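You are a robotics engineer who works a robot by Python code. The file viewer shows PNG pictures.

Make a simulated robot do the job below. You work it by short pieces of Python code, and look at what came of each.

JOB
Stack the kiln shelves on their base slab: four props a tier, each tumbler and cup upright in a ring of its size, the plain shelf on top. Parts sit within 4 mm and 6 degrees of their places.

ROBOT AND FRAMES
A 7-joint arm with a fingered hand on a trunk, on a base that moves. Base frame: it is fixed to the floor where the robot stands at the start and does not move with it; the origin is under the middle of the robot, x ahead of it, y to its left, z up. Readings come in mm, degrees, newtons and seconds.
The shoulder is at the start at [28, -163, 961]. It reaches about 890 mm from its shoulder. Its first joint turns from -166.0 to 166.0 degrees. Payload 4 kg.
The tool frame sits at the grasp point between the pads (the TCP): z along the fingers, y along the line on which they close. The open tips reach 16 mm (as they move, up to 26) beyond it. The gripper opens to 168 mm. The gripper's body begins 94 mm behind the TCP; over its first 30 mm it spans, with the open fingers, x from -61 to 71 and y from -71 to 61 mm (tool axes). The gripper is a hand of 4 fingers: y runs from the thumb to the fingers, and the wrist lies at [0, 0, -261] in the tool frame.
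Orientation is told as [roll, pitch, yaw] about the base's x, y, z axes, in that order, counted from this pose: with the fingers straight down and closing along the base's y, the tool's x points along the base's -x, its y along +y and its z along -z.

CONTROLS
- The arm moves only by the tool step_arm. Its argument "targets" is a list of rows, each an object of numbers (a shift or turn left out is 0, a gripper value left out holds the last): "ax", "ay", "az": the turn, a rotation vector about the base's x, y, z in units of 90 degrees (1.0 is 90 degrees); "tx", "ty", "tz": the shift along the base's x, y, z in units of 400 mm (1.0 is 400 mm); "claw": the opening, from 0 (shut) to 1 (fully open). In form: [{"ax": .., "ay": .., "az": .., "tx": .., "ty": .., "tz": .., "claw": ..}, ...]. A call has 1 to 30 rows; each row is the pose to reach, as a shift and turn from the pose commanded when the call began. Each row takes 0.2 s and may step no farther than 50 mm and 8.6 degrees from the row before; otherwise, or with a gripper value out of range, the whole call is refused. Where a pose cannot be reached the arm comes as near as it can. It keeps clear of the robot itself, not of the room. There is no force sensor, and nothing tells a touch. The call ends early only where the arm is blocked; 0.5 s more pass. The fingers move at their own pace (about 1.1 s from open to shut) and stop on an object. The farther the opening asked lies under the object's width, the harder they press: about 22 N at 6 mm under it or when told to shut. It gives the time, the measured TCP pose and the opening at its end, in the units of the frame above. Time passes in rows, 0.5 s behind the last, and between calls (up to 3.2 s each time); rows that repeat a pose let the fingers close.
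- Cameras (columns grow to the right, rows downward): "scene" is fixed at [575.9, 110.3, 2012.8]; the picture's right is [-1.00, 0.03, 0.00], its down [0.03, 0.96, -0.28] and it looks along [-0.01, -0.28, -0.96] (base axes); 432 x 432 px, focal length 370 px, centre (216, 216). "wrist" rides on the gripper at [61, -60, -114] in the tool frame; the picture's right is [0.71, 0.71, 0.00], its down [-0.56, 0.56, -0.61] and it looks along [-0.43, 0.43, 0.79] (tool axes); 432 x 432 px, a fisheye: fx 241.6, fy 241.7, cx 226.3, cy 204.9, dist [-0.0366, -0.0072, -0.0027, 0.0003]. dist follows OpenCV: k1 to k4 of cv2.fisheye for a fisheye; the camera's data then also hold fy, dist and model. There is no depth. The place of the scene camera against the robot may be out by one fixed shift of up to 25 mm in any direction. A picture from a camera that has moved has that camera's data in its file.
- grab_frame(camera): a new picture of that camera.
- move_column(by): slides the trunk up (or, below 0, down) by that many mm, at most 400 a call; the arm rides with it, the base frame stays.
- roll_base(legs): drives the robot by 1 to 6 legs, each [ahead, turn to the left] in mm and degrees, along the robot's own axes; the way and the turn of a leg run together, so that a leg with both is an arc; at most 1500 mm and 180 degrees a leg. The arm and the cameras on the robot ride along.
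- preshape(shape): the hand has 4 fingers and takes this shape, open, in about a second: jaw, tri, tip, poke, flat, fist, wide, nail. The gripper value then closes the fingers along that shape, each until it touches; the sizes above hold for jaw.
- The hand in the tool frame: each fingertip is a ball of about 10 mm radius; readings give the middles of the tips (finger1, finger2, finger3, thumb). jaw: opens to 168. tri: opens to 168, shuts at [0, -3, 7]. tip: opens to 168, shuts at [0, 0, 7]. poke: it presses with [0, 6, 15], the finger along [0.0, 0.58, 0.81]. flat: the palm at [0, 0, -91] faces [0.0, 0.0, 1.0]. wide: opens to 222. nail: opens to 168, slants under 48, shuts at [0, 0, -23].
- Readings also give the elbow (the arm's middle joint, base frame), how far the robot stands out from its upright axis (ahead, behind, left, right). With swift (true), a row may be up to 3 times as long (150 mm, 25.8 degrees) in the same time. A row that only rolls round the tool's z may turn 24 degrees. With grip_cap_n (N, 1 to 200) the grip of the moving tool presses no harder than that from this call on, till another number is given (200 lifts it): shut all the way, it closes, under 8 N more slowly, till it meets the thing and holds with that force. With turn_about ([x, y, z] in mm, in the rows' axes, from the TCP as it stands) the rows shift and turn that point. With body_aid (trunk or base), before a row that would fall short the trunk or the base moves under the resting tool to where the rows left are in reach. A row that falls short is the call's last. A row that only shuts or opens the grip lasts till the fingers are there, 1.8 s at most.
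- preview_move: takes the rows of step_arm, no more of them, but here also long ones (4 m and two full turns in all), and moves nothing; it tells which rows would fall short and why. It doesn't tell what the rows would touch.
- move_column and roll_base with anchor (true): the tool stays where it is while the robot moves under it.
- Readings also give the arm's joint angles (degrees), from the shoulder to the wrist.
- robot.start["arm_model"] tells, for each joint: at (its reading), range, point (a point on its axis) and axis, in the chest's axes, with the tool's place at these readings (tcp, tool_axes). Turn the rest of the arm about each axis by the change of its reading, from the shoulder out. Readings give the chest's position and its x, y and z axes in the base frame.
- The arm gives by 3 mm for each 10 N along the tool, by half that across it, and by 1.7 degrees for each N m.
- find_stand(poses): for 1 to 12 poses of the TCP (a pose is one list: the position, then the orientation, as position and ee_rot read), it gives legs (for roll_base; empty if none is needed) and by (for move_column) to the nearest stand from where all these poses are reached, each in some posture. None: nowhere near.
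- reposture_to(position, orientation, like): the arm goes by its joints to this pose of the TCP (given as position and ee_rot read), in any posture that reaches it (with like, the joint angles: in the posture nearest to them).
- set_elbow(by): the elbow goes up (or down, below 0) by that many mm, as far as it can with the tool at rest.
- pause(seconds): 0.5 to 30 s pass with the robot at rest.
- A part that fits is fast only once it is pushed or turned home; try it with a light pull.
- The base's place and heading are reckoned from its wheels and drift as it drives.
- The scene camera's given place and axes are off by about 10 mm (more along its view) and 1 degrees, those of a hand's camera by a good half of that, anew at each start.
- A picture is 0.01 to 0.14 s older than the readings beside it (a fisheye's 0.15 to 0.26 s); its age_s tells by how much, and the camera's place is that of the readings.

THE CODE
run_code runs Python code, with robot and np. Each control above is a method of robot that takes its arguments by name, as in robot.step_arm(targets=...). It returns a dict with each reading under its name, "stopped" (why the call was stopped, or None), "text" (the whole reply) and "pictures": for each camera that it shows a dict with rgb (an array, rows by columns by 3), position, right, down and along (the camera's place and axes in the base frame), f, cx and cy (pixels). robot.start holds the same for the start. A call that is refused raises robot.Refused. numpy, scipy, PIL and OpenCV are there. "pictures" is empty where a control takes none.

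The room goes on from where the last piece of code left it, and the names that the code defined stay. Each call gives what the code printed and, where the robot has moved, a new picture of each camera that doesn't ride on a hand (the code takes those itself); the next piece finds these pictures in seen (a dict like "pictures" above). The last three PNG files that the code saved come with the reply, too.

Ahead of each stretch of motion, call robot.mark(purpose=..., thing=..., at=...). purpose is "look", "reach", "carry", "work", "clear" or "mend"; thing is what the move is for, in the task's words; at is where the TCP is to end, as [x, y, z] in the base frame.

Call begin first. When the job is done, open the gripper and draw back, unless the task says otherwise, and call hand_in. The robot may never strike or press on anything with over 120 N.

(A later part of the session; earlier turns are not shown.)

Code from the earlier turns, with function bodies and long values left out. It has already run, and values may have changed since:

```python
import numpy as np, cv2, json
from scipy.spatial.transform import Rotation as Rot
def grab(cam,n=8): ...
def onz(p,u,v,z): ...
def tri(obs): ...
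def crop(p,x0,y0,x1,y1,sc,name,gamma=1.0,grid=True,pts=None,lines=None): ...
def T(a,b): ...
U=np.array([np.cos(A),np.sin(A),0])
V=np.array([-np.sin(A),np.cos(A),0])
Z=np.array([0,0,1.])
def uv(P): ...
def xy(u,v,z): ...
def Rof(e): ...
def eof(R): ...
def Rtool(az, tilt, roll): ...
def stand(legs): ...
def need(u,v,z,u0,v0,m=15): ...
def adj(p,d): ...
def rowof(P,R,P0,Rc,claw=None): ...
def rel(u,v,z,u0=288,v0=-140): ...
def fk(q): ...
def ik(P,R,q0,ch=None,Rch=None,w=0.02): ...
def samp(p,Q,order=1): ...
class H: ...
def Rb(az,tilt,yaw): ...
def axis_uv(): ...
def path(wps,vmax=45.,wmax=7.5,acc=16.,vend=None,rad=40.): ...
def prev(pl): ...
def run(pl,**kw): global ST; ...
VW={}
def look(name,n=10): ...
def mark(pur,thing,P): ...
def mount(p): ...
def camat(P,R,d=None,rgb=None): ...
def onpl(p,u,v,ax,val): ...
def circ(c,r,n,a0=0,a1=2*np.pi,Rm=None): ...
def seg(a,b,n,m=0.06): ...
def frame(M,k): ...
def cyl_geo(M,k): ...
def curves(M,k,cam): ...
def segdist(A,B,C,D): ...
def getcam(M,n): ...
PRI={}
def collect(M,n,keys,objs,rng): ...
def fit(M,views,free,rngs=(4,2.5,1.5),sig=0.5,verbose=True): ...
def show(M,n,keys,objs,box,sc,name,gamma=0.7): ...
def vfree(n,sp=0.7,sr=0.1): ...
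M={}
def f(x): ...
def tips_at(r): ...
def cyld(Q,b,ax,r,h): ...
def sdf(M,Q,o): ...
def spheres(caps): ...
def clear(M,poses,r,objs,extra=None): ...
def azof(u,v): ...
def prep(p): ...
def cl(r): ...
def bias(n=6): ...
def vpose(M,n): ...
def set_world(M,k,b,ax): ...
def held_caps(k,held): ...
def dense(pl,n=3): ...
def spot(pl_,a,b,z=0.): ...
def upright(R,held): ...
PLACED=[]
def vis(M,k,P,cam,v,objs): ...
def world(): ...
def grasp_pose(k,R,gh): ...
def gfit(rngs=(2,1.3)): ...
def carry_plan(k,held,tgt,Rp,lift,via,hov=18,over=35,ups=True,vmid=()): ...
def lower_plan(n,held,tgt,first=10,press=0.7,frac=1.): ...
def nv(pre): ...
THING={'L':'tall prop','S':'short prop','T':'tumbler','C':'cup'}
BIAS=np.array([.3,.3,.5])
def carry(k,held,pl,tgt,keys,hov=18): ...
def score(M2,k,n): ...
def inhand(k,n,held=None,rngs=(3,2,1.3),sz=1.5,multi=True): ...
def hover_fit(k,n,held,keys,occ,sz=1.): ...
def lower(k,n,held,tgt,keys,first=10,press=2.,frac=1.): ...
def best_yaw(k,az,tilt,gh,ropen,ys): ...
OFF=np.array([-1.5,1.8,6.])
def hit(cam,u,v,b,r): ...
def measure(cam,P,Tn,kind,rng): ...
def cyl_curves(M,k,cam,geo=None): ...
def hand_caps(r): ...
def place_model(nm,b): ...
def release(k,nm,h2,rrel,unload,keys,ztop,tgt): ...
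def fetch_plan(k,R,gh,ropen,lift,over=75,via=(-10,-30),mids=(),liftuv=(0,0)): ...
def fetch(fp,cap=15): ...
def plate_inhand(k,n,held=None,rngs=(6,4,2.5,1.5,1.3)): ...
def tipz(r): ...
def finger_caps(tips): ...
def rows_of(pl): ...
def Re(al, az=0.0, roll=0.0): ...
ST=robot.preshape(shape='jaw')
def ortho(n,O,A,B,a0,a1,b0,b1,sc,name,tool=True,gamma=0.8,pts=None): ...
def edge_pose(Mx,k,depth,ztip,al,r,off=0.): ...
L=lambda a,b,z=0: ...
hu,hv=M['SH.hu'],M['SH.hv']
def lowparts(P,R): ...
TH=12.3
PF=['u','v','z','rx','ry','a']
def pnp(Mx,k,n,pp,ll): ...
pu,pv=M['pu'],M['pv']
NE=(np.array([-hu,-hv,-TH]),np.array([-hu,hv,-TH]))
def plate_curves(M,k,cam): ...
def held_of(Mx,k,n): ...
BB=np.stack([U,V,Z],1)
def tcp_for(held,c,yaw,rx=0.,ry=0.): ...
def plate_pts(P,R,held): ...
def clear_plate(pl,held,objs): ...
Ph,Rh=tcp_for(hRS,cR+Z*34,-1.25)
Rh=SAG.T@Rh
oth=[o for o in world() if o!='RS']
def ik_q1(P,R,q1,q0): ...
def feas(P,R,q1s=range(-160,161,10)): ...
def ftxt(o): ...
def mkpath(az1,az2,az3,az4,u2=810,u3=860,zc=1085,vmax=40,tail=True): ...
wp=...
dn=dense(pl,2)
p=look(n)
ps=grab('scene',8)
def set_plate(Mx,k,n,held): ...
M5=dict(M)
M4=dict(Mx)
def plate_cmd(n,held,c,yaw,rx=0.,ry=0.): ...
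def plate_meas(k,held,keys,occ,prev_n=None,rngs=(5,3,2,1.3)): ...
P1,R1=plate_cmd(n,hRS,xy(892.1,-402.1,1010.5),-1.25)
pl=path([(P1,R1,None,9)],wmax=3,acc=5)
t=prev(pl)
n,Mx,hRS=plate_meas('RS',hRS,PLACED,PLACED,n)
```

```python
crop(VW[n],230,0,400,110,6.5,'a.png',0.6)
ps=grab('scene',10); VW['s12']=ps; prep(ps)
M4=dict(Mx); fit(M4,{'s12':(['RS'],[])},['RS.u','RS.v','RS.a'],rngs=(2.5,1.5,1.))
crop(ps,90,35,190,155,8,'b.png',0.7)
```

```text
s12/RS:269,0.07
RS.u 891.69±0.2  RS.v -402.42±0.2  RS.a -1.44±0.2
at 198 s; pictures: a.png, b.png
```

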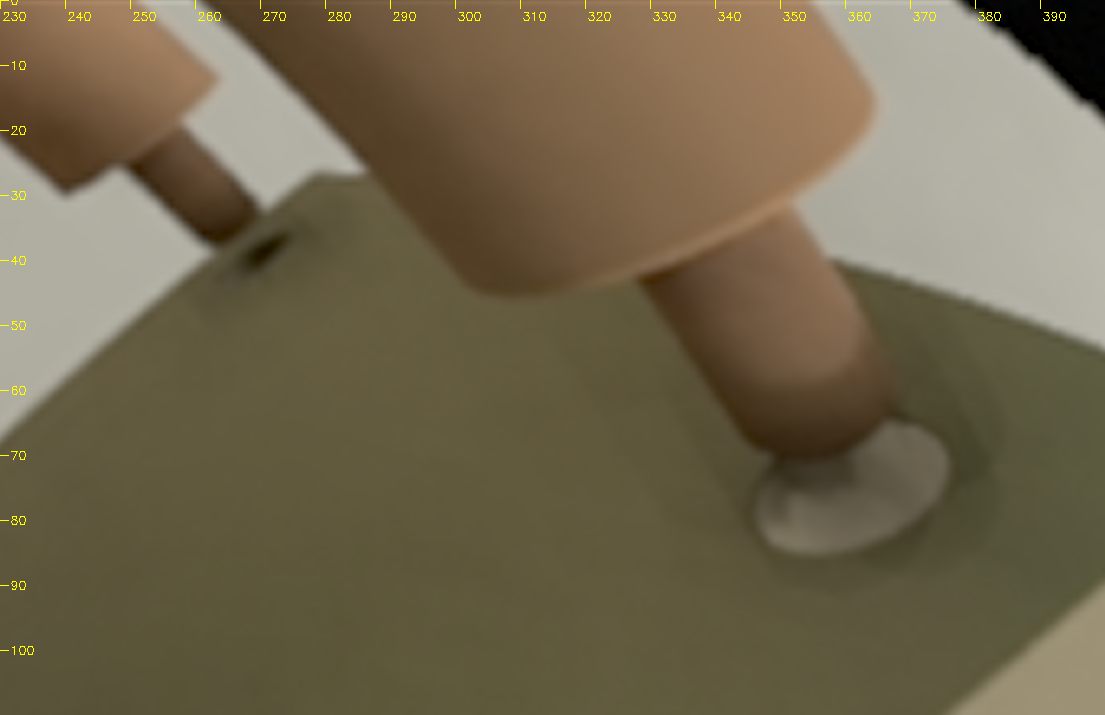

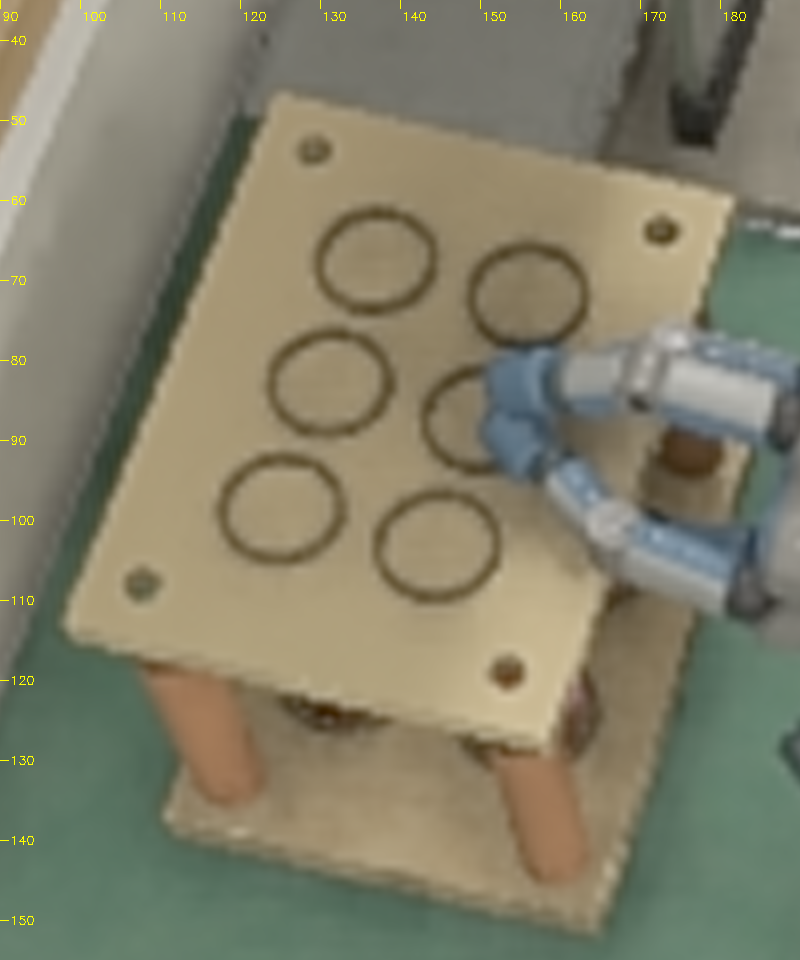

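```python
_cyl2=cyl_curves if '_cyl2' not in globals() else _cyl2
def cyl_curves(M,k,cam,geo=None):
    b,ax,r,h=cyl_geo(M,k); hz=(cam['position']-b)@ax
    if cam.get('model')!='fisheye' or hz>h+25: return _cyl2(M,k,cam,geo)
    t=k[0]; d=cam['position']-b; d=d-(d@ax)*ax; D=np.linalg.norm(d); e1=d/D; e2=np.cross(ax,e1); Rm=np.stack([e1,e2,ax],1)
    def sil(r,z0,z1,n,w):
        a=np.arccos(min(r/D,0.999)); return [seg(b+r*(np.cos(a)*e1+sg*np.sin(a)*e2)+z0*ax,b+r*(np.cos(a)*e1+sg*np.sin(a)*e2)+z1*ax,n,0.08)+('e',w) for sg in(-1,1)]
    a=np.arccos(min(r/D,0.999))
    if t in 'LS': return sil(r,0,h,24,1.)+[circ(b+h*ax,r,14,-a*.85,a*.85,Rm)+('e',0.7)]+(sil(M['P.pr2'],h+4,h+17,6,.8) if not M.get('nopeg') else [])
    return [circ(b+M[t+'.b0']*ax,r,16,-a*.85,a*.85,Rm)+('e',.4),circ(b+M[t+'.b1']*ax,r,16,-a*.85,a*.85,Rm)+('e',.4)]+sil(r,M[t+'.b0'],h-4,12,.4)
LS=['LNR','LFR','LFL','LNL']
for k in PLACED:
    for a in 'uv': PRI[k+'.'+a]=(M[k+'.'+a],0.5 if k[0]=='L' else 1.)
    PRI[k+'.z']=(M[k+'.z'] if k!='LNR' else 868.6,0.5)
Mj=dict(Mx); Mj['LNR.z']=868.6
fit(Mj,{n:(PLACED+['RS'],PLACED)},vfree(n,3.,.6)+['RS.'+a for a in PF]+[k+'.'+a for k in PLACED for a in 'uvz'],rngs=(2.5,1.5,1.2),verbose=2)
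def offs(Mj,k,props):
    c,Rm=frame(Mj,k)
    for L_ in props:
        b,ax,r,h=cyl_geo(Mj,L_); q=(b+ax*(h+20)-c)@Rm; print(L_,'peg tip - hole',np.round([q[0]-np.sign(q[0])*M['pu'],q[1]-np.sign(q[1])*M['pv'],q[2]+Mj['SH.th']],2).tolist())
offs(Mj,'RS',LS)
show(Mj,n,['RS']+PLACED,PLACED,(200,0,432,140),4.6,'a.png')
M6=dict(M); old=dict(PRI)
for k in LS:
    for a in 'uv': PRI.pop(k+'.'+a)
fit(M6,{'s6':(LS,PLACED),'s8':(LS,PLACED)},[k+'.'+a for k in LS for a in 'uv'],rngs=(2.,1.3,1.)); PRI.update(old)
print([(k,round(M6[k+'.u']-M[k+'.u'],2),round(M6[k+'.v']-M[k+'.v'],2)) for k in LS])
```

```text
e_52/LNR:26,0.06 e_52/LFR:5,0.47 e_52/LFL:34,0.14 e_52/LNL:29,0.15 e_52/TFR:10,0.22 e_52/TNR:54,0.21 e_52/TNL:35,0.20 e_52/RS:106,0.07
e_52.0 0.67±0.4  e_52.1 -0.14±0.4  e_52.2 -1.79±0.3  e_52.3 -0.16±0.2  e_52.4 -0.12±0.2  e_52.5 -0.15±0.2  RS.u 893.18±0.6  RS.v -402.90±0.5  RS.z 1011.80±0.4  RS.rx -0.46±0.2  RS.ry -0.13±0.2  RS.a -1.27±0.2  LNR.u 816.98±0.4  LNR.v -503.01±0.4  LNR.z 868.60±0.5  LFR.u 962.97±0.5  LFR.v -506.03±0.4  LFR.z 868.60±0.5  LFL.u 966.25±0.5  LFL.v -301.35±0.4  LFL.z 868.85±0.4  LNL.u 822.25±0.4  LNL.v -298.13±0.4  LNL.z 869.09±0.4  TFR.u 932.45±1.0  TFR.v -442.32±1.0  TFR.z 869.05±0.4  TFL.u 934.57±1.0  TFL.v -361.07±1.0  TFL.z 869.10±0.5  TNR.u 853.40±0.6  TNR.v -441.42±0.5  TNR.z 868.97±0.3  TNL.u 854.13±0.6  TNL.v -360.63±0.4  TNL.z 868.63±0.3
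LNR peg tip - hole [-1.8, 0.45, -7.39]
LFR peg tip - hole [-0.19, 0.66, -7.71]
LFL peg tip - hole [-1.45, 1.21, -5.83]
LNL peg tip - hole [-1.07, 1.23, -5.26]
s6/LNR:86,0.15 s6/LFR:65,0.15 s6/LFL:86,0.20 s6/LNL:88,0.18 s8/LNR:86,0.16 s8/LFR:65,0.15 s8/LFL:88,0.22 s8/LNL:87,0.22
LNR.u 817.34±0.3  LNR.v -502.84±0.5  LFR.u 962.41±0.6  LFR.v -505.18±0.9  LFL.u 965.42±0.4  LFL.v -301.94±0.4  LNL.u 822.24±0.3  LNL.v -298.09±0.5
[('LNR', 0.15, -0.0), ('LFR', -0.48, 0.96), ('LFL', -0.82, -0.59), ('LNL', -0.06, 0.19)]
at 198 s; pictures: a.png
```

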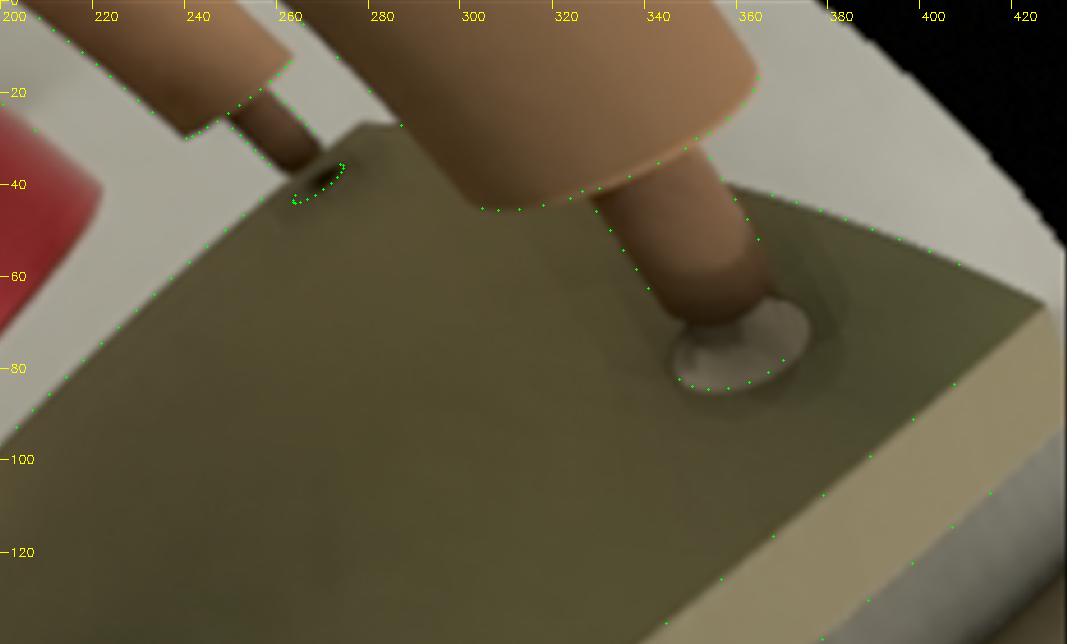

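```python
M['LNR.z']=868.6
M.update({k:v for k,v in Mj.items() if k.startswith(n+'.')}); hRS=held_of(Mj,'RS',n)
P1,R1=plate_cmd(n,hRS,xy(892.5,-402.15,998.),-1.27)
print(uv(P1-H.P),np.degrees(Rot.from_matrix(R1@H.R.T).as_rotvec()))
pl=path([(P1+Z*10,R1,None,3),(P1,R1,None,3.5)],wmax=2,acc=4,rad=1); t=prev(pl); print(len(pl),t); assert 'every' in t
run(pl); print(ST['fingertips'])
n,Mx,h2=plate_meas('RS',hRS,PLACED,PLACED,n); offs(Mx,'RS',LS)
show(Mx,n,['RS']+PLACED,PLACED,(30,0,432,340),2.6,'a.png')
ps=grab('scene',10); VW['s13']=ps; prep(ps); M4=dict(Mx); fit(M4,{'s13':(['RS'],[])},['RS.u','RS.v','RS.a'],rngs=(2.5,1.5,1.)); crop(ps,90,35,190,155,8,'b.png',0.7)
```

```text
tips in shelf frame [-48.9   6.7  17.1 -50.2   1.2  28.5 -51.   -6.2  16.7 -47.6   1.  -17.1]
 centre in tool [ -2.4 -22.1  54.5] turn [0.0, 8.31, 0.18]
[ -0.7   0.6 -13.6] [ 0.5 -0.   0. ]
7 every row is in reach
t 199.3 uv [ 835.2 -398.9 1013. ] err [ 2.1 -0.5  0.6] [0.14, 0.13, 0.43] gap 24.5 q [89.0, -89.1, 55.9, 116.2, 52.5, -90.7, 52.8] trunk -2.0  {"joints allow a turn about the tool's z of": [130.0, -250.0]}
[[5.7, 0.1, 8.5], [0.2, 11.6, 8.9], [-7.3, 0.1, 6.4], [-0.1, -33.9, 4.9]]
e_53/LNR:24,0.05 e_53/LFL:35,0.22 e_53/LNL:32,0.25 e_53/TFR:10,0.32 e_53/TNR:43,0.54 e_53/TNL:45,0.52
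e_53.0 0.79±0.2  e_53.1 0.45±0.1  e_53.2 -0.62±0.1  e_53.3 -0.38±0.1  e_53.4 0.00±0.1  e_53.5 -0.24±0.1
e_53/RS:59,0.06
RS.u 893.01±0.7  RS.v -401.37±0.7  RS.z 999.38±0.4  RS.rx 0.07±0.2  RS.ry -0.20±0.2  RS.a -1.04±0.3
 tips in shelf frame [-48.9   6.5  17.  -50.1   1.   28.5 -51.   -6.5  16.8 -47.6   0.6 -17.1]
 centre in tool [ -2.3 -22.   54.4] turn [0.16, 8.23, -0.07]
LNR peg tip - hole [-1.77, -0.77, 6.07]
LFR peg tip - hole [-0.45, -1.41, 5.56]
LFL peg tip - hole [-0.83, -0.74, 5.3]
LNL peg tip - hole [-0.4, -0.29, 5.81]
s13/RS:271,0.11
RS.u 891.17±0.2  RS.v -399.67±0.2  RS.a -0.84±0.2
at 199 s; pictures: scene, a.png, b.png
```

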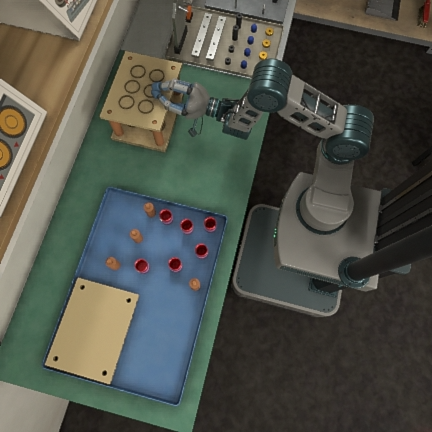

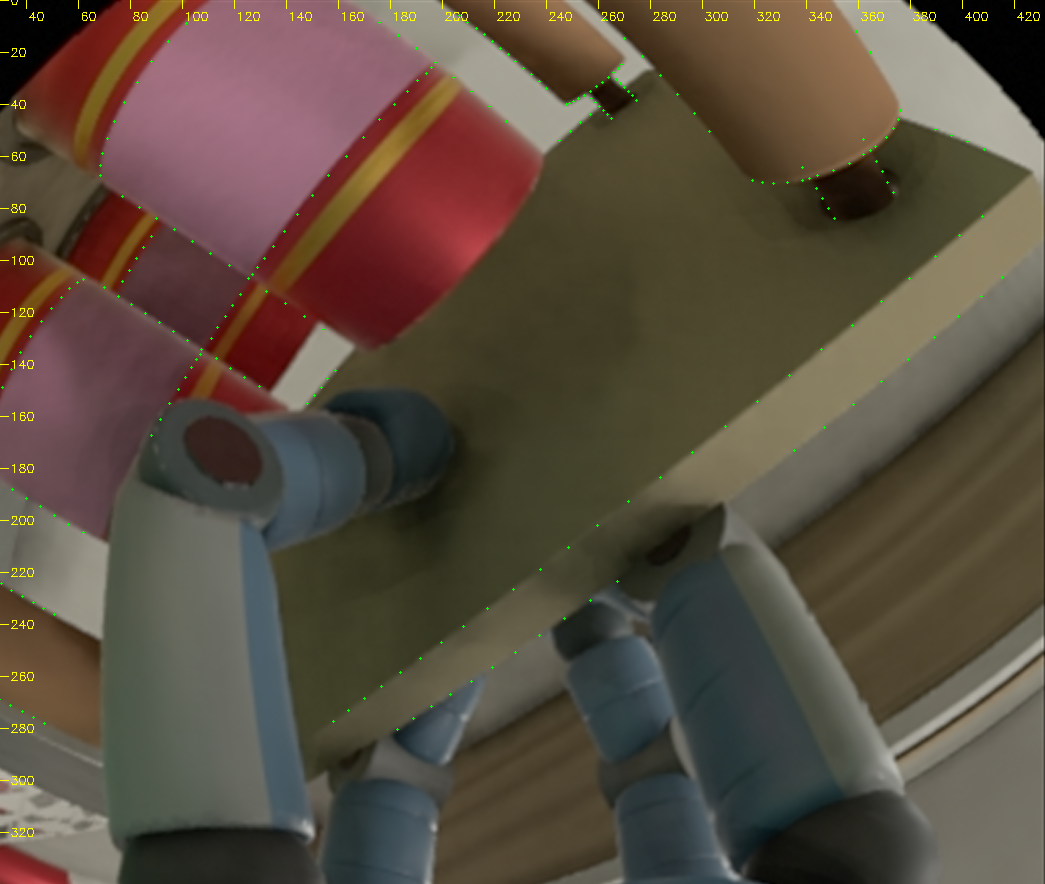

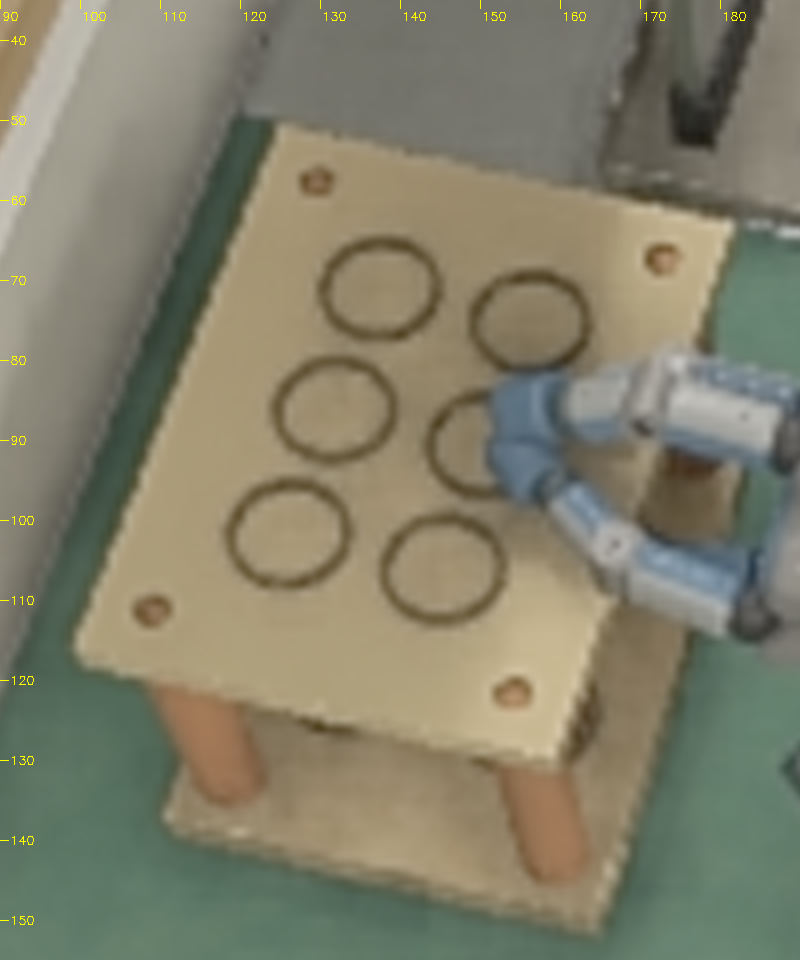

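```python
P1=H.P+xy(-0.4,-0.4,-14.8)
pl=path([(P1,H.R,None,3.5)],wmax=2,acc=3,rad=1); t=prev(pl); print(len(pl),t); assert 'every' in t
run(pl); print(ST['fingertips']); M['nopeg']=1
n,Mx,h2=plate_meas('RS',hRS,PLACED,PLACED,n); offs(Mx,'RS',LS)
show(Mx,n,['RS']+PLACED,PLACED,(30,0,432,340),2.6,'a.png')
ps=grab('scene',10); VW['s14']=ps; prep(ps); M4=dict(Mx); fit(M4,{'s14':(['RS'],[])},['RS.u','RS.v','RS.a'],rngs=(2.5,1.5,1.)); crop(ps,90,35,190,155,8,'b.png',0.7)
```

```text
5 every row is in reach
t 200.6 uv [ 834.6 -398.  1001.2] err [1.8 0.8 3.6] [-0.11, -0.0, 0.33] gap 24.4 q [90.7, -90.7, 58.7, 113.5, 51.9, -91.0, 52.1] trunk -2.0  {"joints allow a turn about the tool's z of": [130.0, -250.0]}
[[5.7, 0.1, 8.5], [0.2, 11.6, 8.9], [-7.3, 0.1, 6.4], [-0.1, -33.9, 4.9]]
e_54/LNR:22,0.26 e_54/LFL:27,0.11 e_54/LNL:25,0.14 e_54/TFR:10,0.31 e_54/TNR:37,0.53 e_54/TNL:52,0.42
e_54.0 1.56±0.2  e_54.1 0.07±0.1  e_54.2 -1.29±0.1  e_54.3 -0.12±0.1  e_54.4 0.11±0.1  e_54.5 -0.14±0.1
e_54/RS:51,0.08
RS.u 892.15±1.2  RS.v -401.47±0.8  RS.z 986.34±1.2  RS.rx 0.05±0.9  RS.ry -0.16±0.2  RS.a -1.16±1.0
 tips in shelf frame [-48.4   6.5  17.3 -49.6   1.   28.8 -50.5  -6.5  17.1 -47.1   0.6 -16.8]
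 centre in tool [ -2.4 -22.2  53.9] turn [0.15, 8.17, -0.24]
LNR peg tip - hole [-0.67, -0.79, 19.0]
LFR peg tip - hole [0.66, -1.14, 18.59]
LFL peg tip - hole [-0.12, -0.48, 18.43]
LNL peg tip - hole [0.3, -0.31, 18.84]
s14/RS:267,0.07
RS.u 891.32±0.2  RS.v -401.31±0.2  RS.a -0.77±0.2
at 201 s; pictures: scene, a.png, b.png
```

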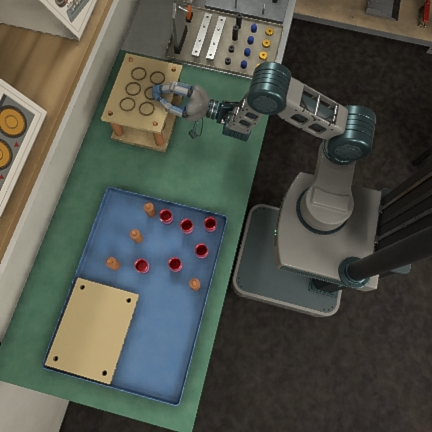

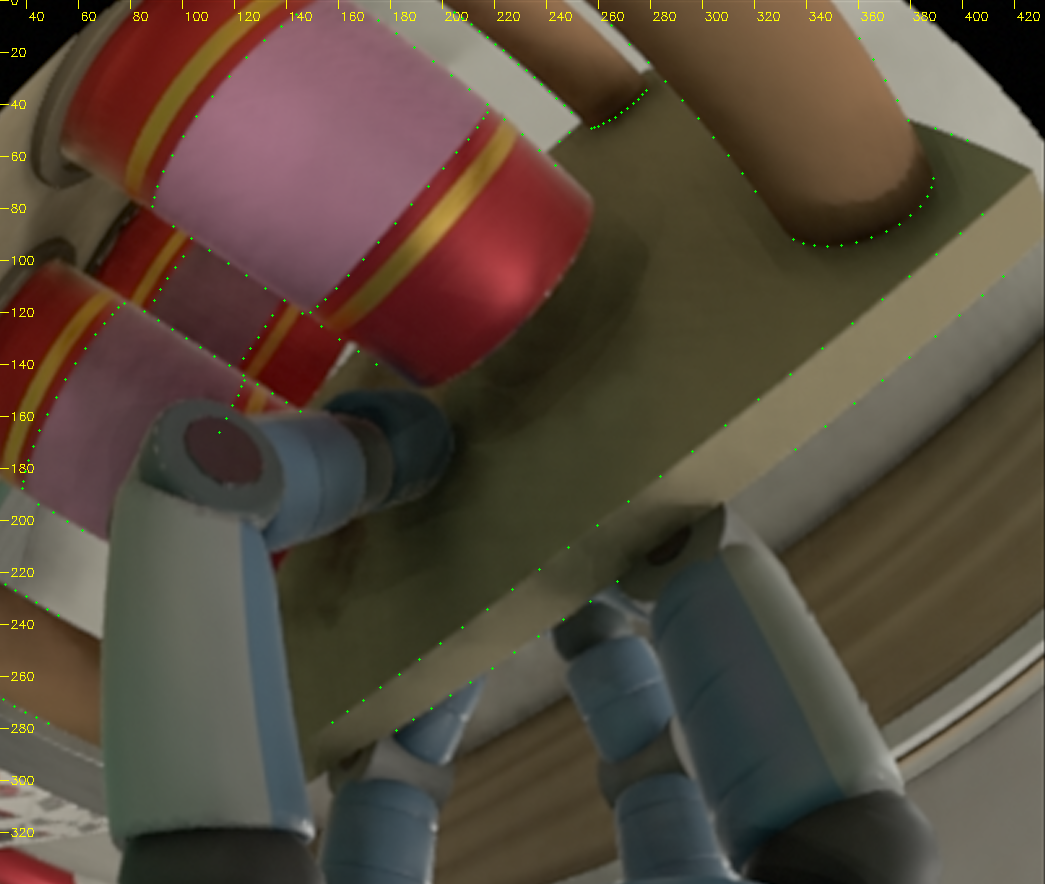

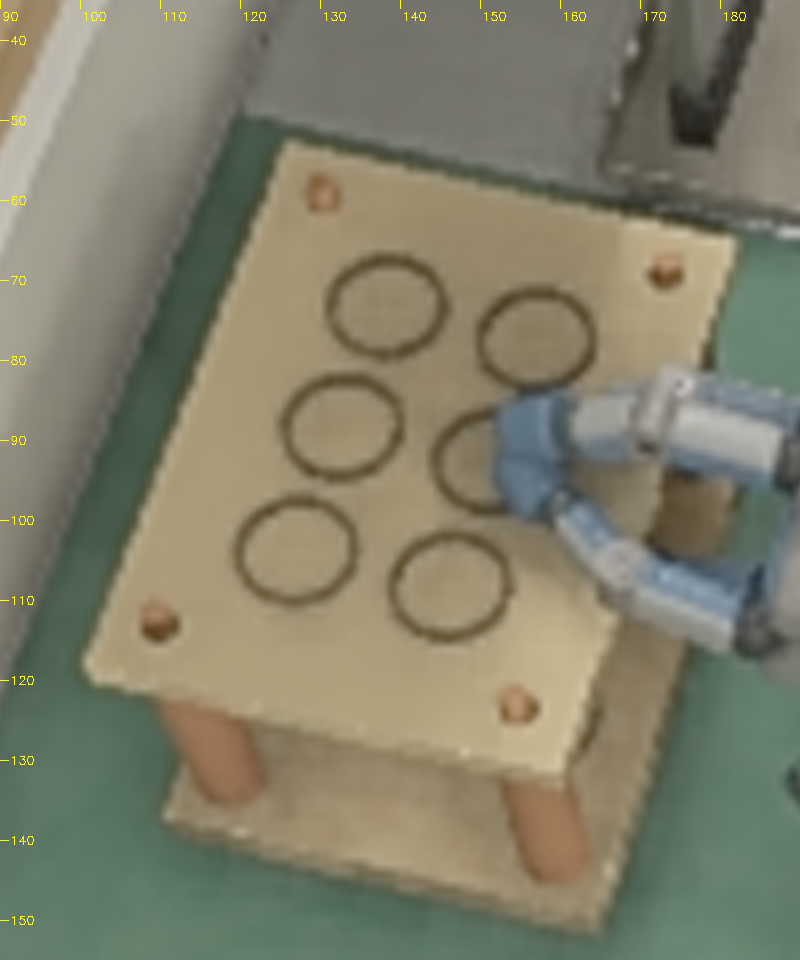

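```python
mark('clear','ring shelf',H.P+xy(-75,0,5))
run([(H.P+xy(0.6,0.2,2.5),H.R,0.),(H.P+xy(0.8,0.3,4.0),H.R,cl(39.5))]); print(ST['fingertips'])
n,Mx,h2=plate_meas('RS',hRS,PLACED,PLACED,n); offs(Mx,'RS',LS)
show(Mx,n,['RS']+PLACED,PLACED,(30,0,432,340),2.6,'a.png')
ps=grab('scene',10); VW['s15']=ps; prep(ps); M4=dict(Mx); M4.update({'RS.z':985.,'RS.rx':0,'RS.ry':0}); fit(M4,{'s15':(['RS'],[])},['RS.u','RS.v','RS.a'],rngs=(2.5,1.5,1.)); crop(ps,90,35,190,155,8,'b.png',0.7)
```

```text
t 202.1 uv [ 833.8 -399.1 1001.5] err [ 0.3 -0.6 -0.1] [-0.08, 0.1, 0.13] gap 59.3 q [90.7, -90.8, 58.5, 113.5, 51.6, -90.6, 51.8] trunk -2.0  {"joints allow a turn about the tool's z of": [130.0, -250.0]}
[[40.4, -0.1, 5.4], [-0.1, 38.6, 6.9], [-39.6, 0.4, 6.4], [-0.1, -40.4, 7.6]]
e_55/LNR:22,0.13 e_55/LFL:28,0.12 e_55/LNL:28,0.19 e_55/TFR:10,0.39 e_55/TNR:35,0.55 e_55/TNL:50,0.27
e_55.0 2.32±0.2  e_55.1 0.72±0.1  e_55.2 -1.93±0.1  e_55.3 -0.17±0.1  e_55.4 0.04±0.1  e_55.5 -0.04±0.1
e_55/RS:52,0.07
RS.u 892.61±1.2  RS.v -400.86±0.8  RS.z 986.18±1.2  RS.rx 0.01±1.0  RS.ry 0.16±0.2  RS.a -0.97±1.0
 tips in shelf frame [-51.5  40.9  16.9 -55.8   0.4  55.4 -50.6 -39.1  17.6 -43.3   0.3 -22.6]
 centre in tool [ -1.9 -22.7  53.8] turn [0.05, 8.54, 0.05]
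LNR peg tip - hole [-1.5, -1.16, 18.68]
LFR peg tip - hole [-0.17, -2.0, 19.1]
LFL peg tip - hole [-0.28, -1.34, 19.08]
LNL peg tip - hole [0.15, -0.69, 18.67]
s15/RS:271,0.08
RS.u 891.80±0.2  RS.v -401.82±0.2  RS.a -0.82±0.2
at 202 s; pictures: scene, a.png, b.png
```

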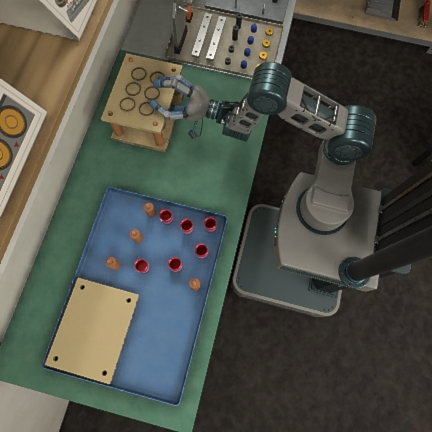

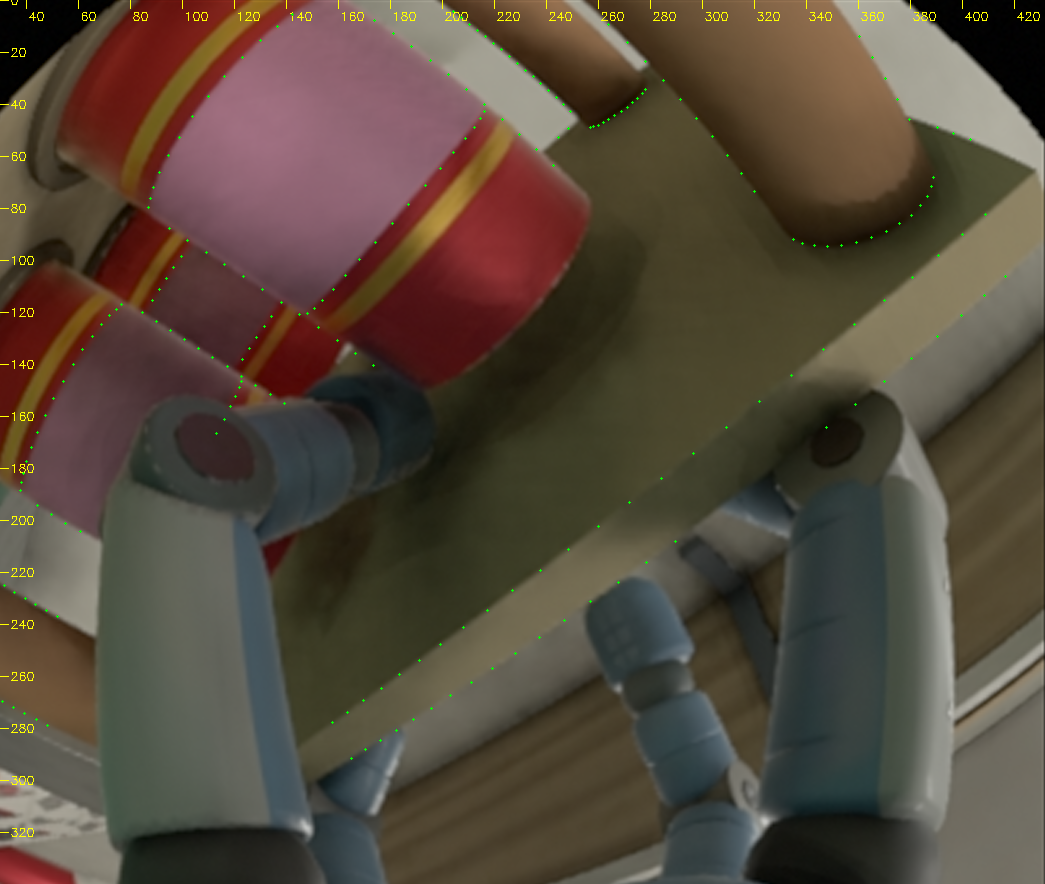

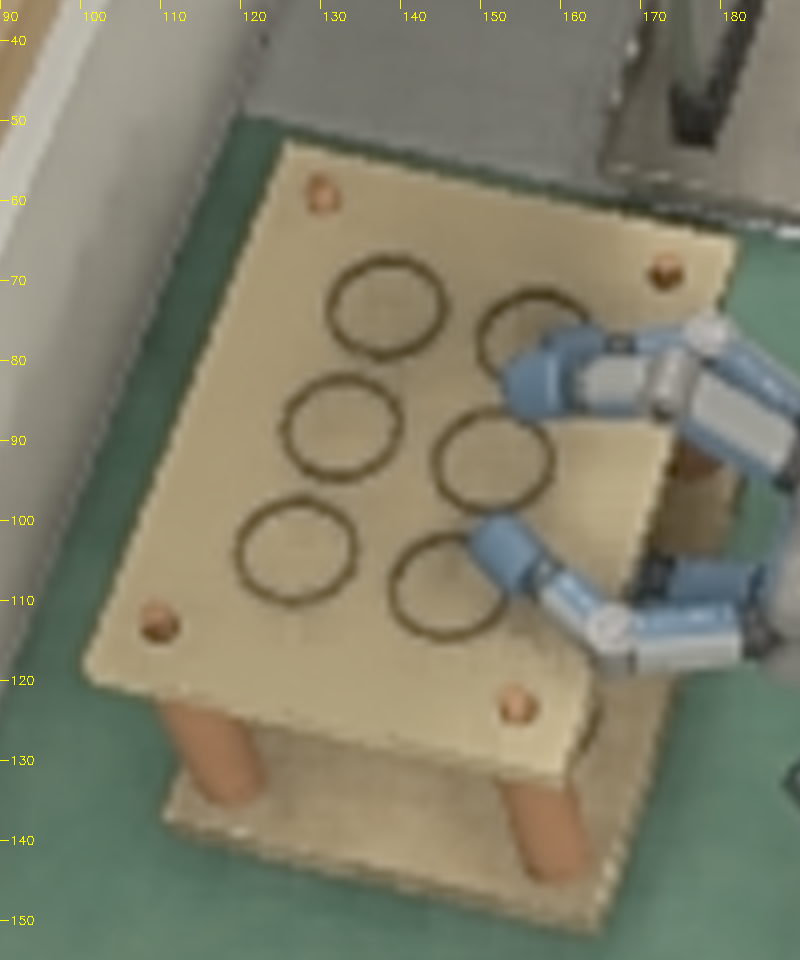

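```python
M.update({'RS.u':892.0,'RS.v':-401.6,'RS.z':985.4,'RS.a':-1.0,'RS.rx':0.,'RS.ry':0.}); M['nopeg']=0
print(THING)
SP={'SFR':(pu,-pv),'SFL':(pu,pv),'SNR':(-pu,-pv),'SNL':(-pu,pv)}
ru,rv=M['SH.ru'],M['SH.rv']
SP.update({'CFR':(ru,-rv),'CFM':(ru,0),'CFL':(ru,rv),'CNR':(-ru,-rv),'CNM':(-ru,0),'CNL':(-ru,rv)})
Mf=dict(M)
for k,(a,b) in SP.items():
    q=uv(spot('RS',a,b)); Mf[k+'.u'],Mf[k+'.v'],Mf[k+'.z']=map(float,q)
def minlean(k,gh,hov):
    g=spot('RS',*SP[k],gh+hov); d=uv(g)[:2]-[270,-161.6]; D=np.linalg.norm(d); az=np.degrees(np.arctan2(d[1],d[0]))
    for th in range(0,40):
        if np.hypot(D-166-267*np.sin(np.radians(th)),g[2]+267*np.cos(np.radians(th))-1104)<545: return az,th
def place_clear(k,others,az,tilt,yaw,gh,r):
    R=Rb(az,tilt,yaw); P=spot('RS',*SP[k],gh)-R@OFF
    return clear(Mf,[(P+Z*h,R) for h in (0,10,25,45)],r,others+['RS'])
for k in SP:
    gh=46 if k[0]=='S' else 33; az,th=minlean(k,gh,20); r=33 if k[0]=='S' else 34
    oth_=[o for o in SP if o!=k]
    if k[0]=='C': oth_=[o for o in oth_ if o[0]=='C']
    print(k,round(az),th,[(y,)+place_clear(k,oth_,az,th,y,gh,r) for y in range(-90,0,10)])
```

```text
{'L': 'tall prop', 'S': 'short prop', 'T': 'tumbler', 'C': 'cup'}
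SFR -26 22 [(-90, 7.5, 'CFR'), (-80, 0.8, 'CFR'), (-70, -5.2, 'CFR'), (-60, -9.9, 'CFR'), (-50, -11.9, 'CFR'), (-40, -10.4, 'CFR'), (-30, -8.3, 'CFR'), (-20, -1.9, 'CFR'), (-10, 5.3, 'CFR')]
SFL -11 9 [(-90, 12.1, 'CFL'), (-80, 6.8, 'CFL'), (-70, 1.1, 'CFL'), (-60, -3.3, 'CFL'), (-50, -5.5, 'CFL'), (-40, -5.3, 'CFL'), (-30, -3.1, 'CFL'), (-20, 0.9, 'CFL'), (-10, 6.2, 'CFL')]
SNR -32 0 [(-90, 12.3, 'CNR'), (-80, 7.7, 'CNR'), (-70, 2.6, 'CNR'), (-60, -1.4, 'CNR'), (-50, -3.7, 'CNR'), (-40, -3.9, 'CNR'), (-30, -1.9, 'CNR'), (-20, 1.8, 'CNR'), (-10, 6.7, 'CNR')]
SNL -14 0 [(-90, 11.1, 'CNL'), (-80, 5.7, 'CNL'), (-70, 0.9, 'CNL'), (-60, -2.5, 'CNL'), (-50, -4.1, 'CNL'), (-40, -3.4, 'CNL'), (-30, -0.7, 'CNL'), (-20, 3.6, 'CNL'), (-10, 8.8, 'CNL')]
CFR -25 10 [(-90, -13.4, 'CFM'), (-80, -11.7, 'CNR'), (-70, -6.5, 'CNR'), (-60, 0.3, 'CNR'), (-50, 5.1, 'CNM'), (-40, 4.1, 'CFM'), (-30, -2.7, 'CFM'), (-20, -8.5, 'CFM'), (-10, -12.6, 'CFM')]
CFM -20 5 [(-90, -12.9, 'CFL'), (-80, -10.5, 'CFL'), (-70, -5.5, 'CFL'), (-60, 0.6, 'CFR'), (-50, 7.3, 'CFR'), (-40, 5.2, 'CFL'), (-30, -1.6, 'CFL'), (-20, -7.6, 'CFL'), (-10, -11.9, 'CFL')]
CFL -16 2 [(-90, -11.3, 'CFM'), (-80, -10.3, 'CFM'), (-70, -5.7, 'CFM'), (-60, 0.5, 'CFM'), (-50, 7.4, 'CFM'), (-40, 6.5, 'CFM'), (-30, -0.3, 'CFM'), (-20, -6.4, 'CFM'), (-10, -10.9, 'CFM')]
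CNR -27 0 [(-90, -11.7, 'CNM'), (-80, -10.5, 'CNM'), (-70, -5.6, 'CNM'), (-60, 0.7, 'CNM'), (-50, 7.5, 'CNM'), (-40, 6.1, 'CNM'), (-30, -0.6, 'CNM'), (-20, -6.7, 'CNM'), (-10, -11.2, 'CNM')]
CNM -22 0 [(-90, -11.7, 'CNR'), (-80, -10.5, 'CNL'), (-70, -5.6, 'CNL'), (-60, 0.7, 'CNL'), (-50, 7.5, 'CNR'), (-40, 6.1, 'CNR'), (-30, -0.6, 'CNL'), (-20, -6.7, 'CNL'), (-10, -11.2, 'CNR')]
CNL -17 0 [(-90, -11.7, 'CNM'), (-80, -10.5, 'CNM'), (-70, -5.6, 'CNM'), (-60, 0.7, 'CNM'), (-50, 7.5, 'CNM'), (-40, 6.1, 'CNM'), (-30, -0.6, 'CNM'), (-20, -6.7, 'CNM'), (-10, -11.2, 'CNM')]
at 202 s; pictures: none, as the robot has not moved
```

```python
az=azof(M['S4.u'],M['S4.v']); R=Rb(az,24,az-45); Pg=grasp_pose('S4',R,42)-BIAS
P0=H.P.copy(); back=-(np.cos(np.radians(1))*U-np.sin(np.radians(1))*V)
wp=[(P0+back*72+Z*2,H.R,None,16),(xy(745,-300,1045),Rb(-5,62,-88),None),(xy(765,-100,1030),Rb(10,35,-55),cl(35)),(Pg+Z*80+xy(-10,-25,0),R,None),(Pg+Z*45,R,None,30),(Pg,R,None,18)]
pl=path(wp,rad=18,wmax=8); dn=dense(pl); t=prev(pl); print(len(pl),t)
print([uv(a-P0).tolist() for a,b,c in pl[:8]])
print('start',[clear(M,[dn[0]],None,[o]) for o in ('RS','TNL','TNR','LNL','LNR')])
for a,b in [(0,12),(12,24),(24,50),(50,len(dn))]: print(a,clear(M,dn[a:b],None,[o for o in world() if o not in('S4','RS')]),clear(M,dn[a:b],None,['RS']),clear(M,dn[a:b],None,['S4']))
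```

```text
24 every row is in reach
[[-9.38539643320528, 0.16382270411863556, 0.26074516923017654], [-25.348196507769973, 0.44245441585632495, 0.7042238263600211], [-41.310996582334674, 0.721086127594013, 1.1477024834898657], [-57.13571468822835, 1.0615738853429648, 1.6144519450646158], [-68.54085537290405, 3.445410299745149, 2.8528234430023076], [-73.99882386947216, 13.062897970462817, 7.020852049711152], [-77.07522992811265, 31.13496129255662, 14.706322204501362], [-80.63725378647567, 52.059741538110934, 23.604961568836984]]
start [(-2.9, 'RS'), (5.0, 'TNL'), (6.2, 'TNR'), (33.0, 'LNL'), (33.6, 'LNR')]
0 (5.0, 'TNL') (-4.1, 'RS') (339.6, 'S4')
12 (43.4, 'TNL') (4.0, 'RS') (326.9, 'S4')
24 (55.7, 'LNL') (39.0, 'RS') (91.9, 'S4')
50 (15.3, 'S1') (180.3, 'RS') (6.4, 'S4')
at 202 s; pictures: scene
```

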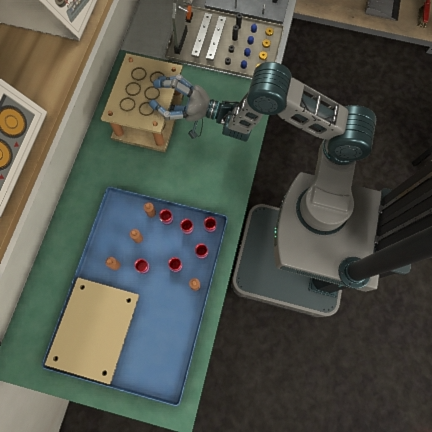

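```python
wp=[(P0+back*10+Z*2,H.R,None,10),(P0+back*82+Z*1.5,H.R,None,18),(xy(740,-300,1045),Rb(-5,62,-88),None),(xy(765,-100,1030),Rb(10,35,-55),cl(35)),(Pg+Z*80+xy(-10,-25,0),R,None),(Pg+Z*45,R,None,30),(Pg,R,None,18)]
pl=path(wp,rad=18,wmax=8); dn=dense(pl); t=prev(pl); print(len(pl),t); assert 'every' in t
# hold the opening until the hand is clear, then change it in one step
pl=[(a,b,H.claw if i<12 else cl(35)) for i,(a,b,c) in enumerate(pl)]
fp=dict(pl=pl,k='S4',ok=True)
n,held=fetch(fp,cap=15)
ps=grab('scene',10); VW['s16']=ps; prep(ps); M4=dict(M); fit(M4,{'s16':(['RS'],[])},['RS.u','RS.v','RS.a'],rngs=(2.5,1.5,1.)); crop(ps,90,35,190,155,8,'b.png',0.7)
```

```text
25 every row is in reach
t 208.4 uv [796.4  33.3 900. ] err [-0.8  0.1  0.5] [0.09, 0.21, 0.06] gap 50.5 q [46.4, -91.3, 36.4, 94.6, 9.9, 26.5, -28.4] trunk -2.0  {"joints allow a turn about the tool's z of": [200.0, -140.0]}
t 209.9 uv [796.4  33.2 899.7] err [-0.7 -0.   0.2] [0.09, 0.21, 0.06] gap 29.4 q [46.4, -91.2, 36.4, 94.6, 9.9, 26.5, -28.4] trunk -2.0  {"joints allow a turn about the tool's z of": [200.0, -140.0]}
[[22.6, 0.1, 6.0], [0.1, 20.9, 7.3], [-23.0, -0.5, 6.9], [0.4, -23.9, 6.1]]
g_56/S1:31,0.18 g_56/S2:10,0.17 g_56/C1:69,0.48 g_56/C5:15,0.69 g_56/C6:29,0.17 g_56/PS:18,0.20
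g_56.0 0.55±0.1  g_56.1 0.27±0.1  g_56.2 -1.63±0.1  g_56.3 0.06±0.1  g_56.4 0.03±0.1  g_56.5 0.13±0.0
 S4 q=0.82 world [801.9  34.4 853.4] [-0.5 -0.2] | tool: foot [  9.5 -11.3  42.6] tilt [-15.8  16.2] at tips [-1.6 -0.1]
was 801.6 35.4
s16/RS:279,0.07
RS.u 891.62±0.2  RS.v -401.57±0.2  RS.a -0.79±0.2
at 210 s; pictures: scene, g.png, b.png
```

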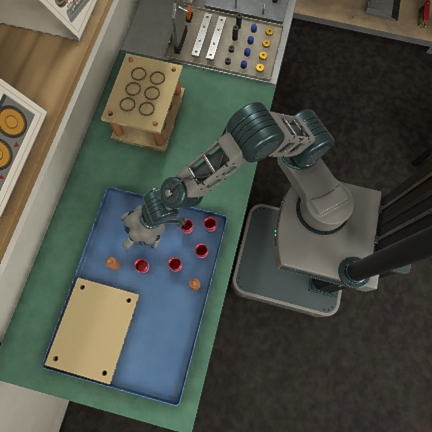

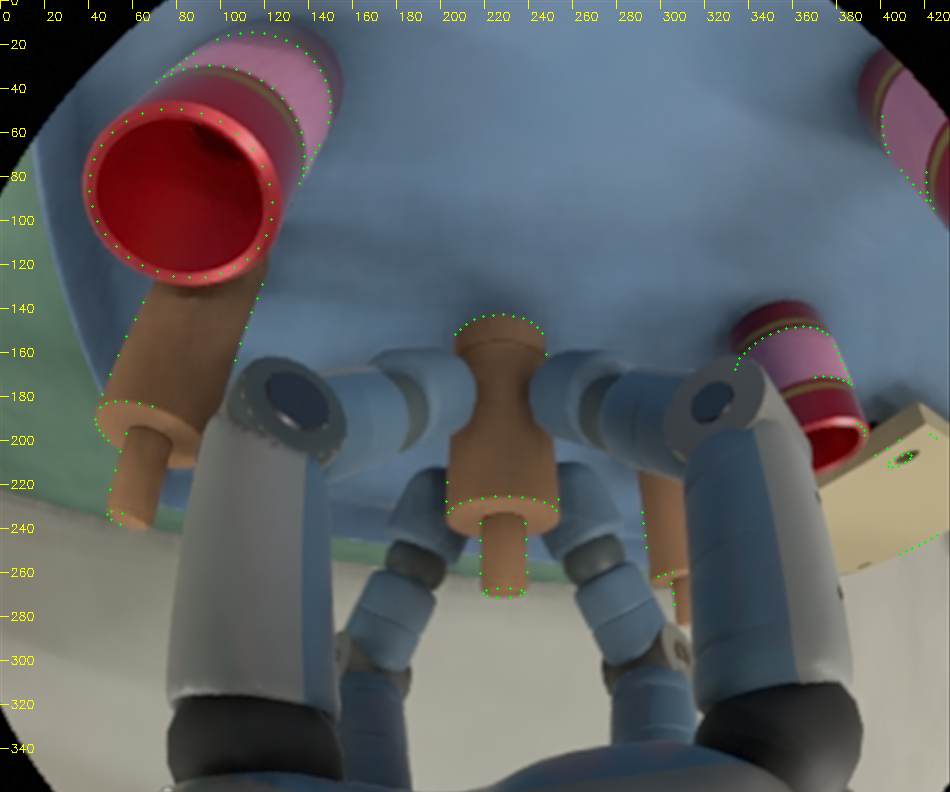

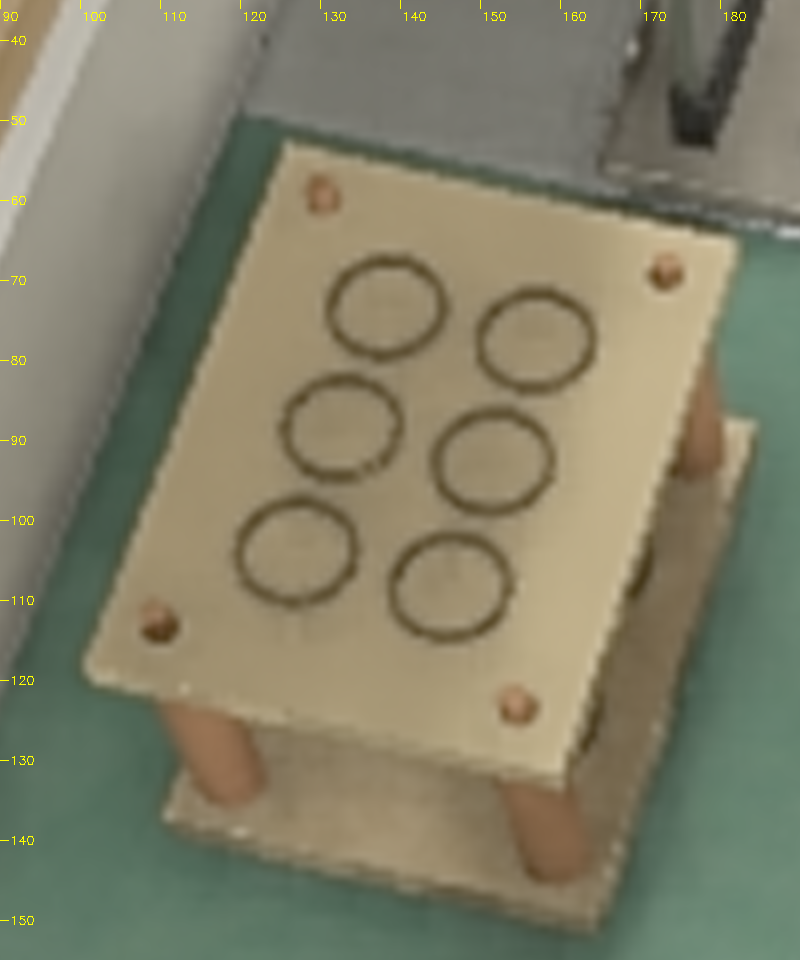

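```python
if 'RS' not in PLACED: PLACED.append('RS')
M['RS.u'],M['RS.a']=891.9,-0.9
def peg_tgt(nm):
    h=spot('RS',*SP[nm]); L_='L'+nm[1:]; p_=xy(M[L_+'.u'],M[L_+'.v'],h[2]); print('hole',uv(h),'peg',uv(p_)); return (h+p_)/2
tgt=peg_tgt('SFR'); az=azof(*uv(tgt)[:2]); Rp=Rb(az,24,az-45); KEYS=['RS']+LS
pl=carry_plan('S4',held,tgt,Rp,85,(-22,30),hov=18,over=22,vmid=[(xy(860,-200,1085),Rb(-4,24,-49),None)])
```

```text
hole [ 962.5 -504.8  985.4] peg [ 962.9 -506.1  985.4]
18 every row is in reach clear (11.3, 'LFR')
at 210 s; pictures: scene
```

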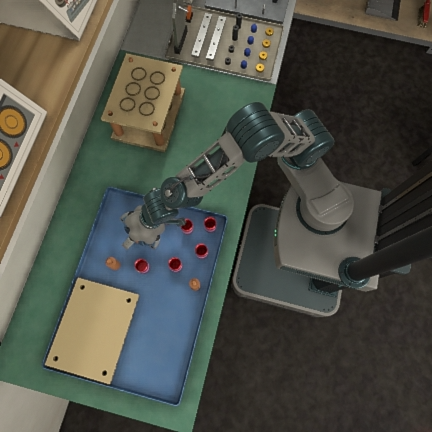

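```python
n,held=carry('S4',held,pl,tgt,KEYS,hov=18)
```

```text
t 214.1 uv [ 961.3 -503.3 1046.6] err [ 1.3  0.  -1.3] [0.04, 0.29, 0.26] gap 28.9 q [42.5, -24.4, 51.5, 36.7, 6.7, 68.7, -45.3] trunk -2.0  {"joints allow a turn about the tool's z of": [240.0, -120.0]}
[[22.6, 0.1, 6.0], [0.4, 21.4, 6.4], [-21.7, 0.5, 6.0], [-0.1, -22.9, 6.1]]
h_57/RS:89,0.27
h_57.0 -0.08±0.3  h_57.1 1.30±0.2  h_57.2 0.40±0.3  h_57.3 -0.00±0.1  h_57.4 0.04±0.1  h_57.5 0.01±0.1
 S4 q=0.58 world [ 964.9 -505.  1002.8] [-1.3  0.8] | tool: foot [  8.6 -10.2  43.1] tilt [-14.7  15.1] at tips [-1.6  0.3]
foot-target [ 2.2  0.4 17.4] [-1.3  0.8 57.3]
at 214 s; pictures: scene, a.png
```

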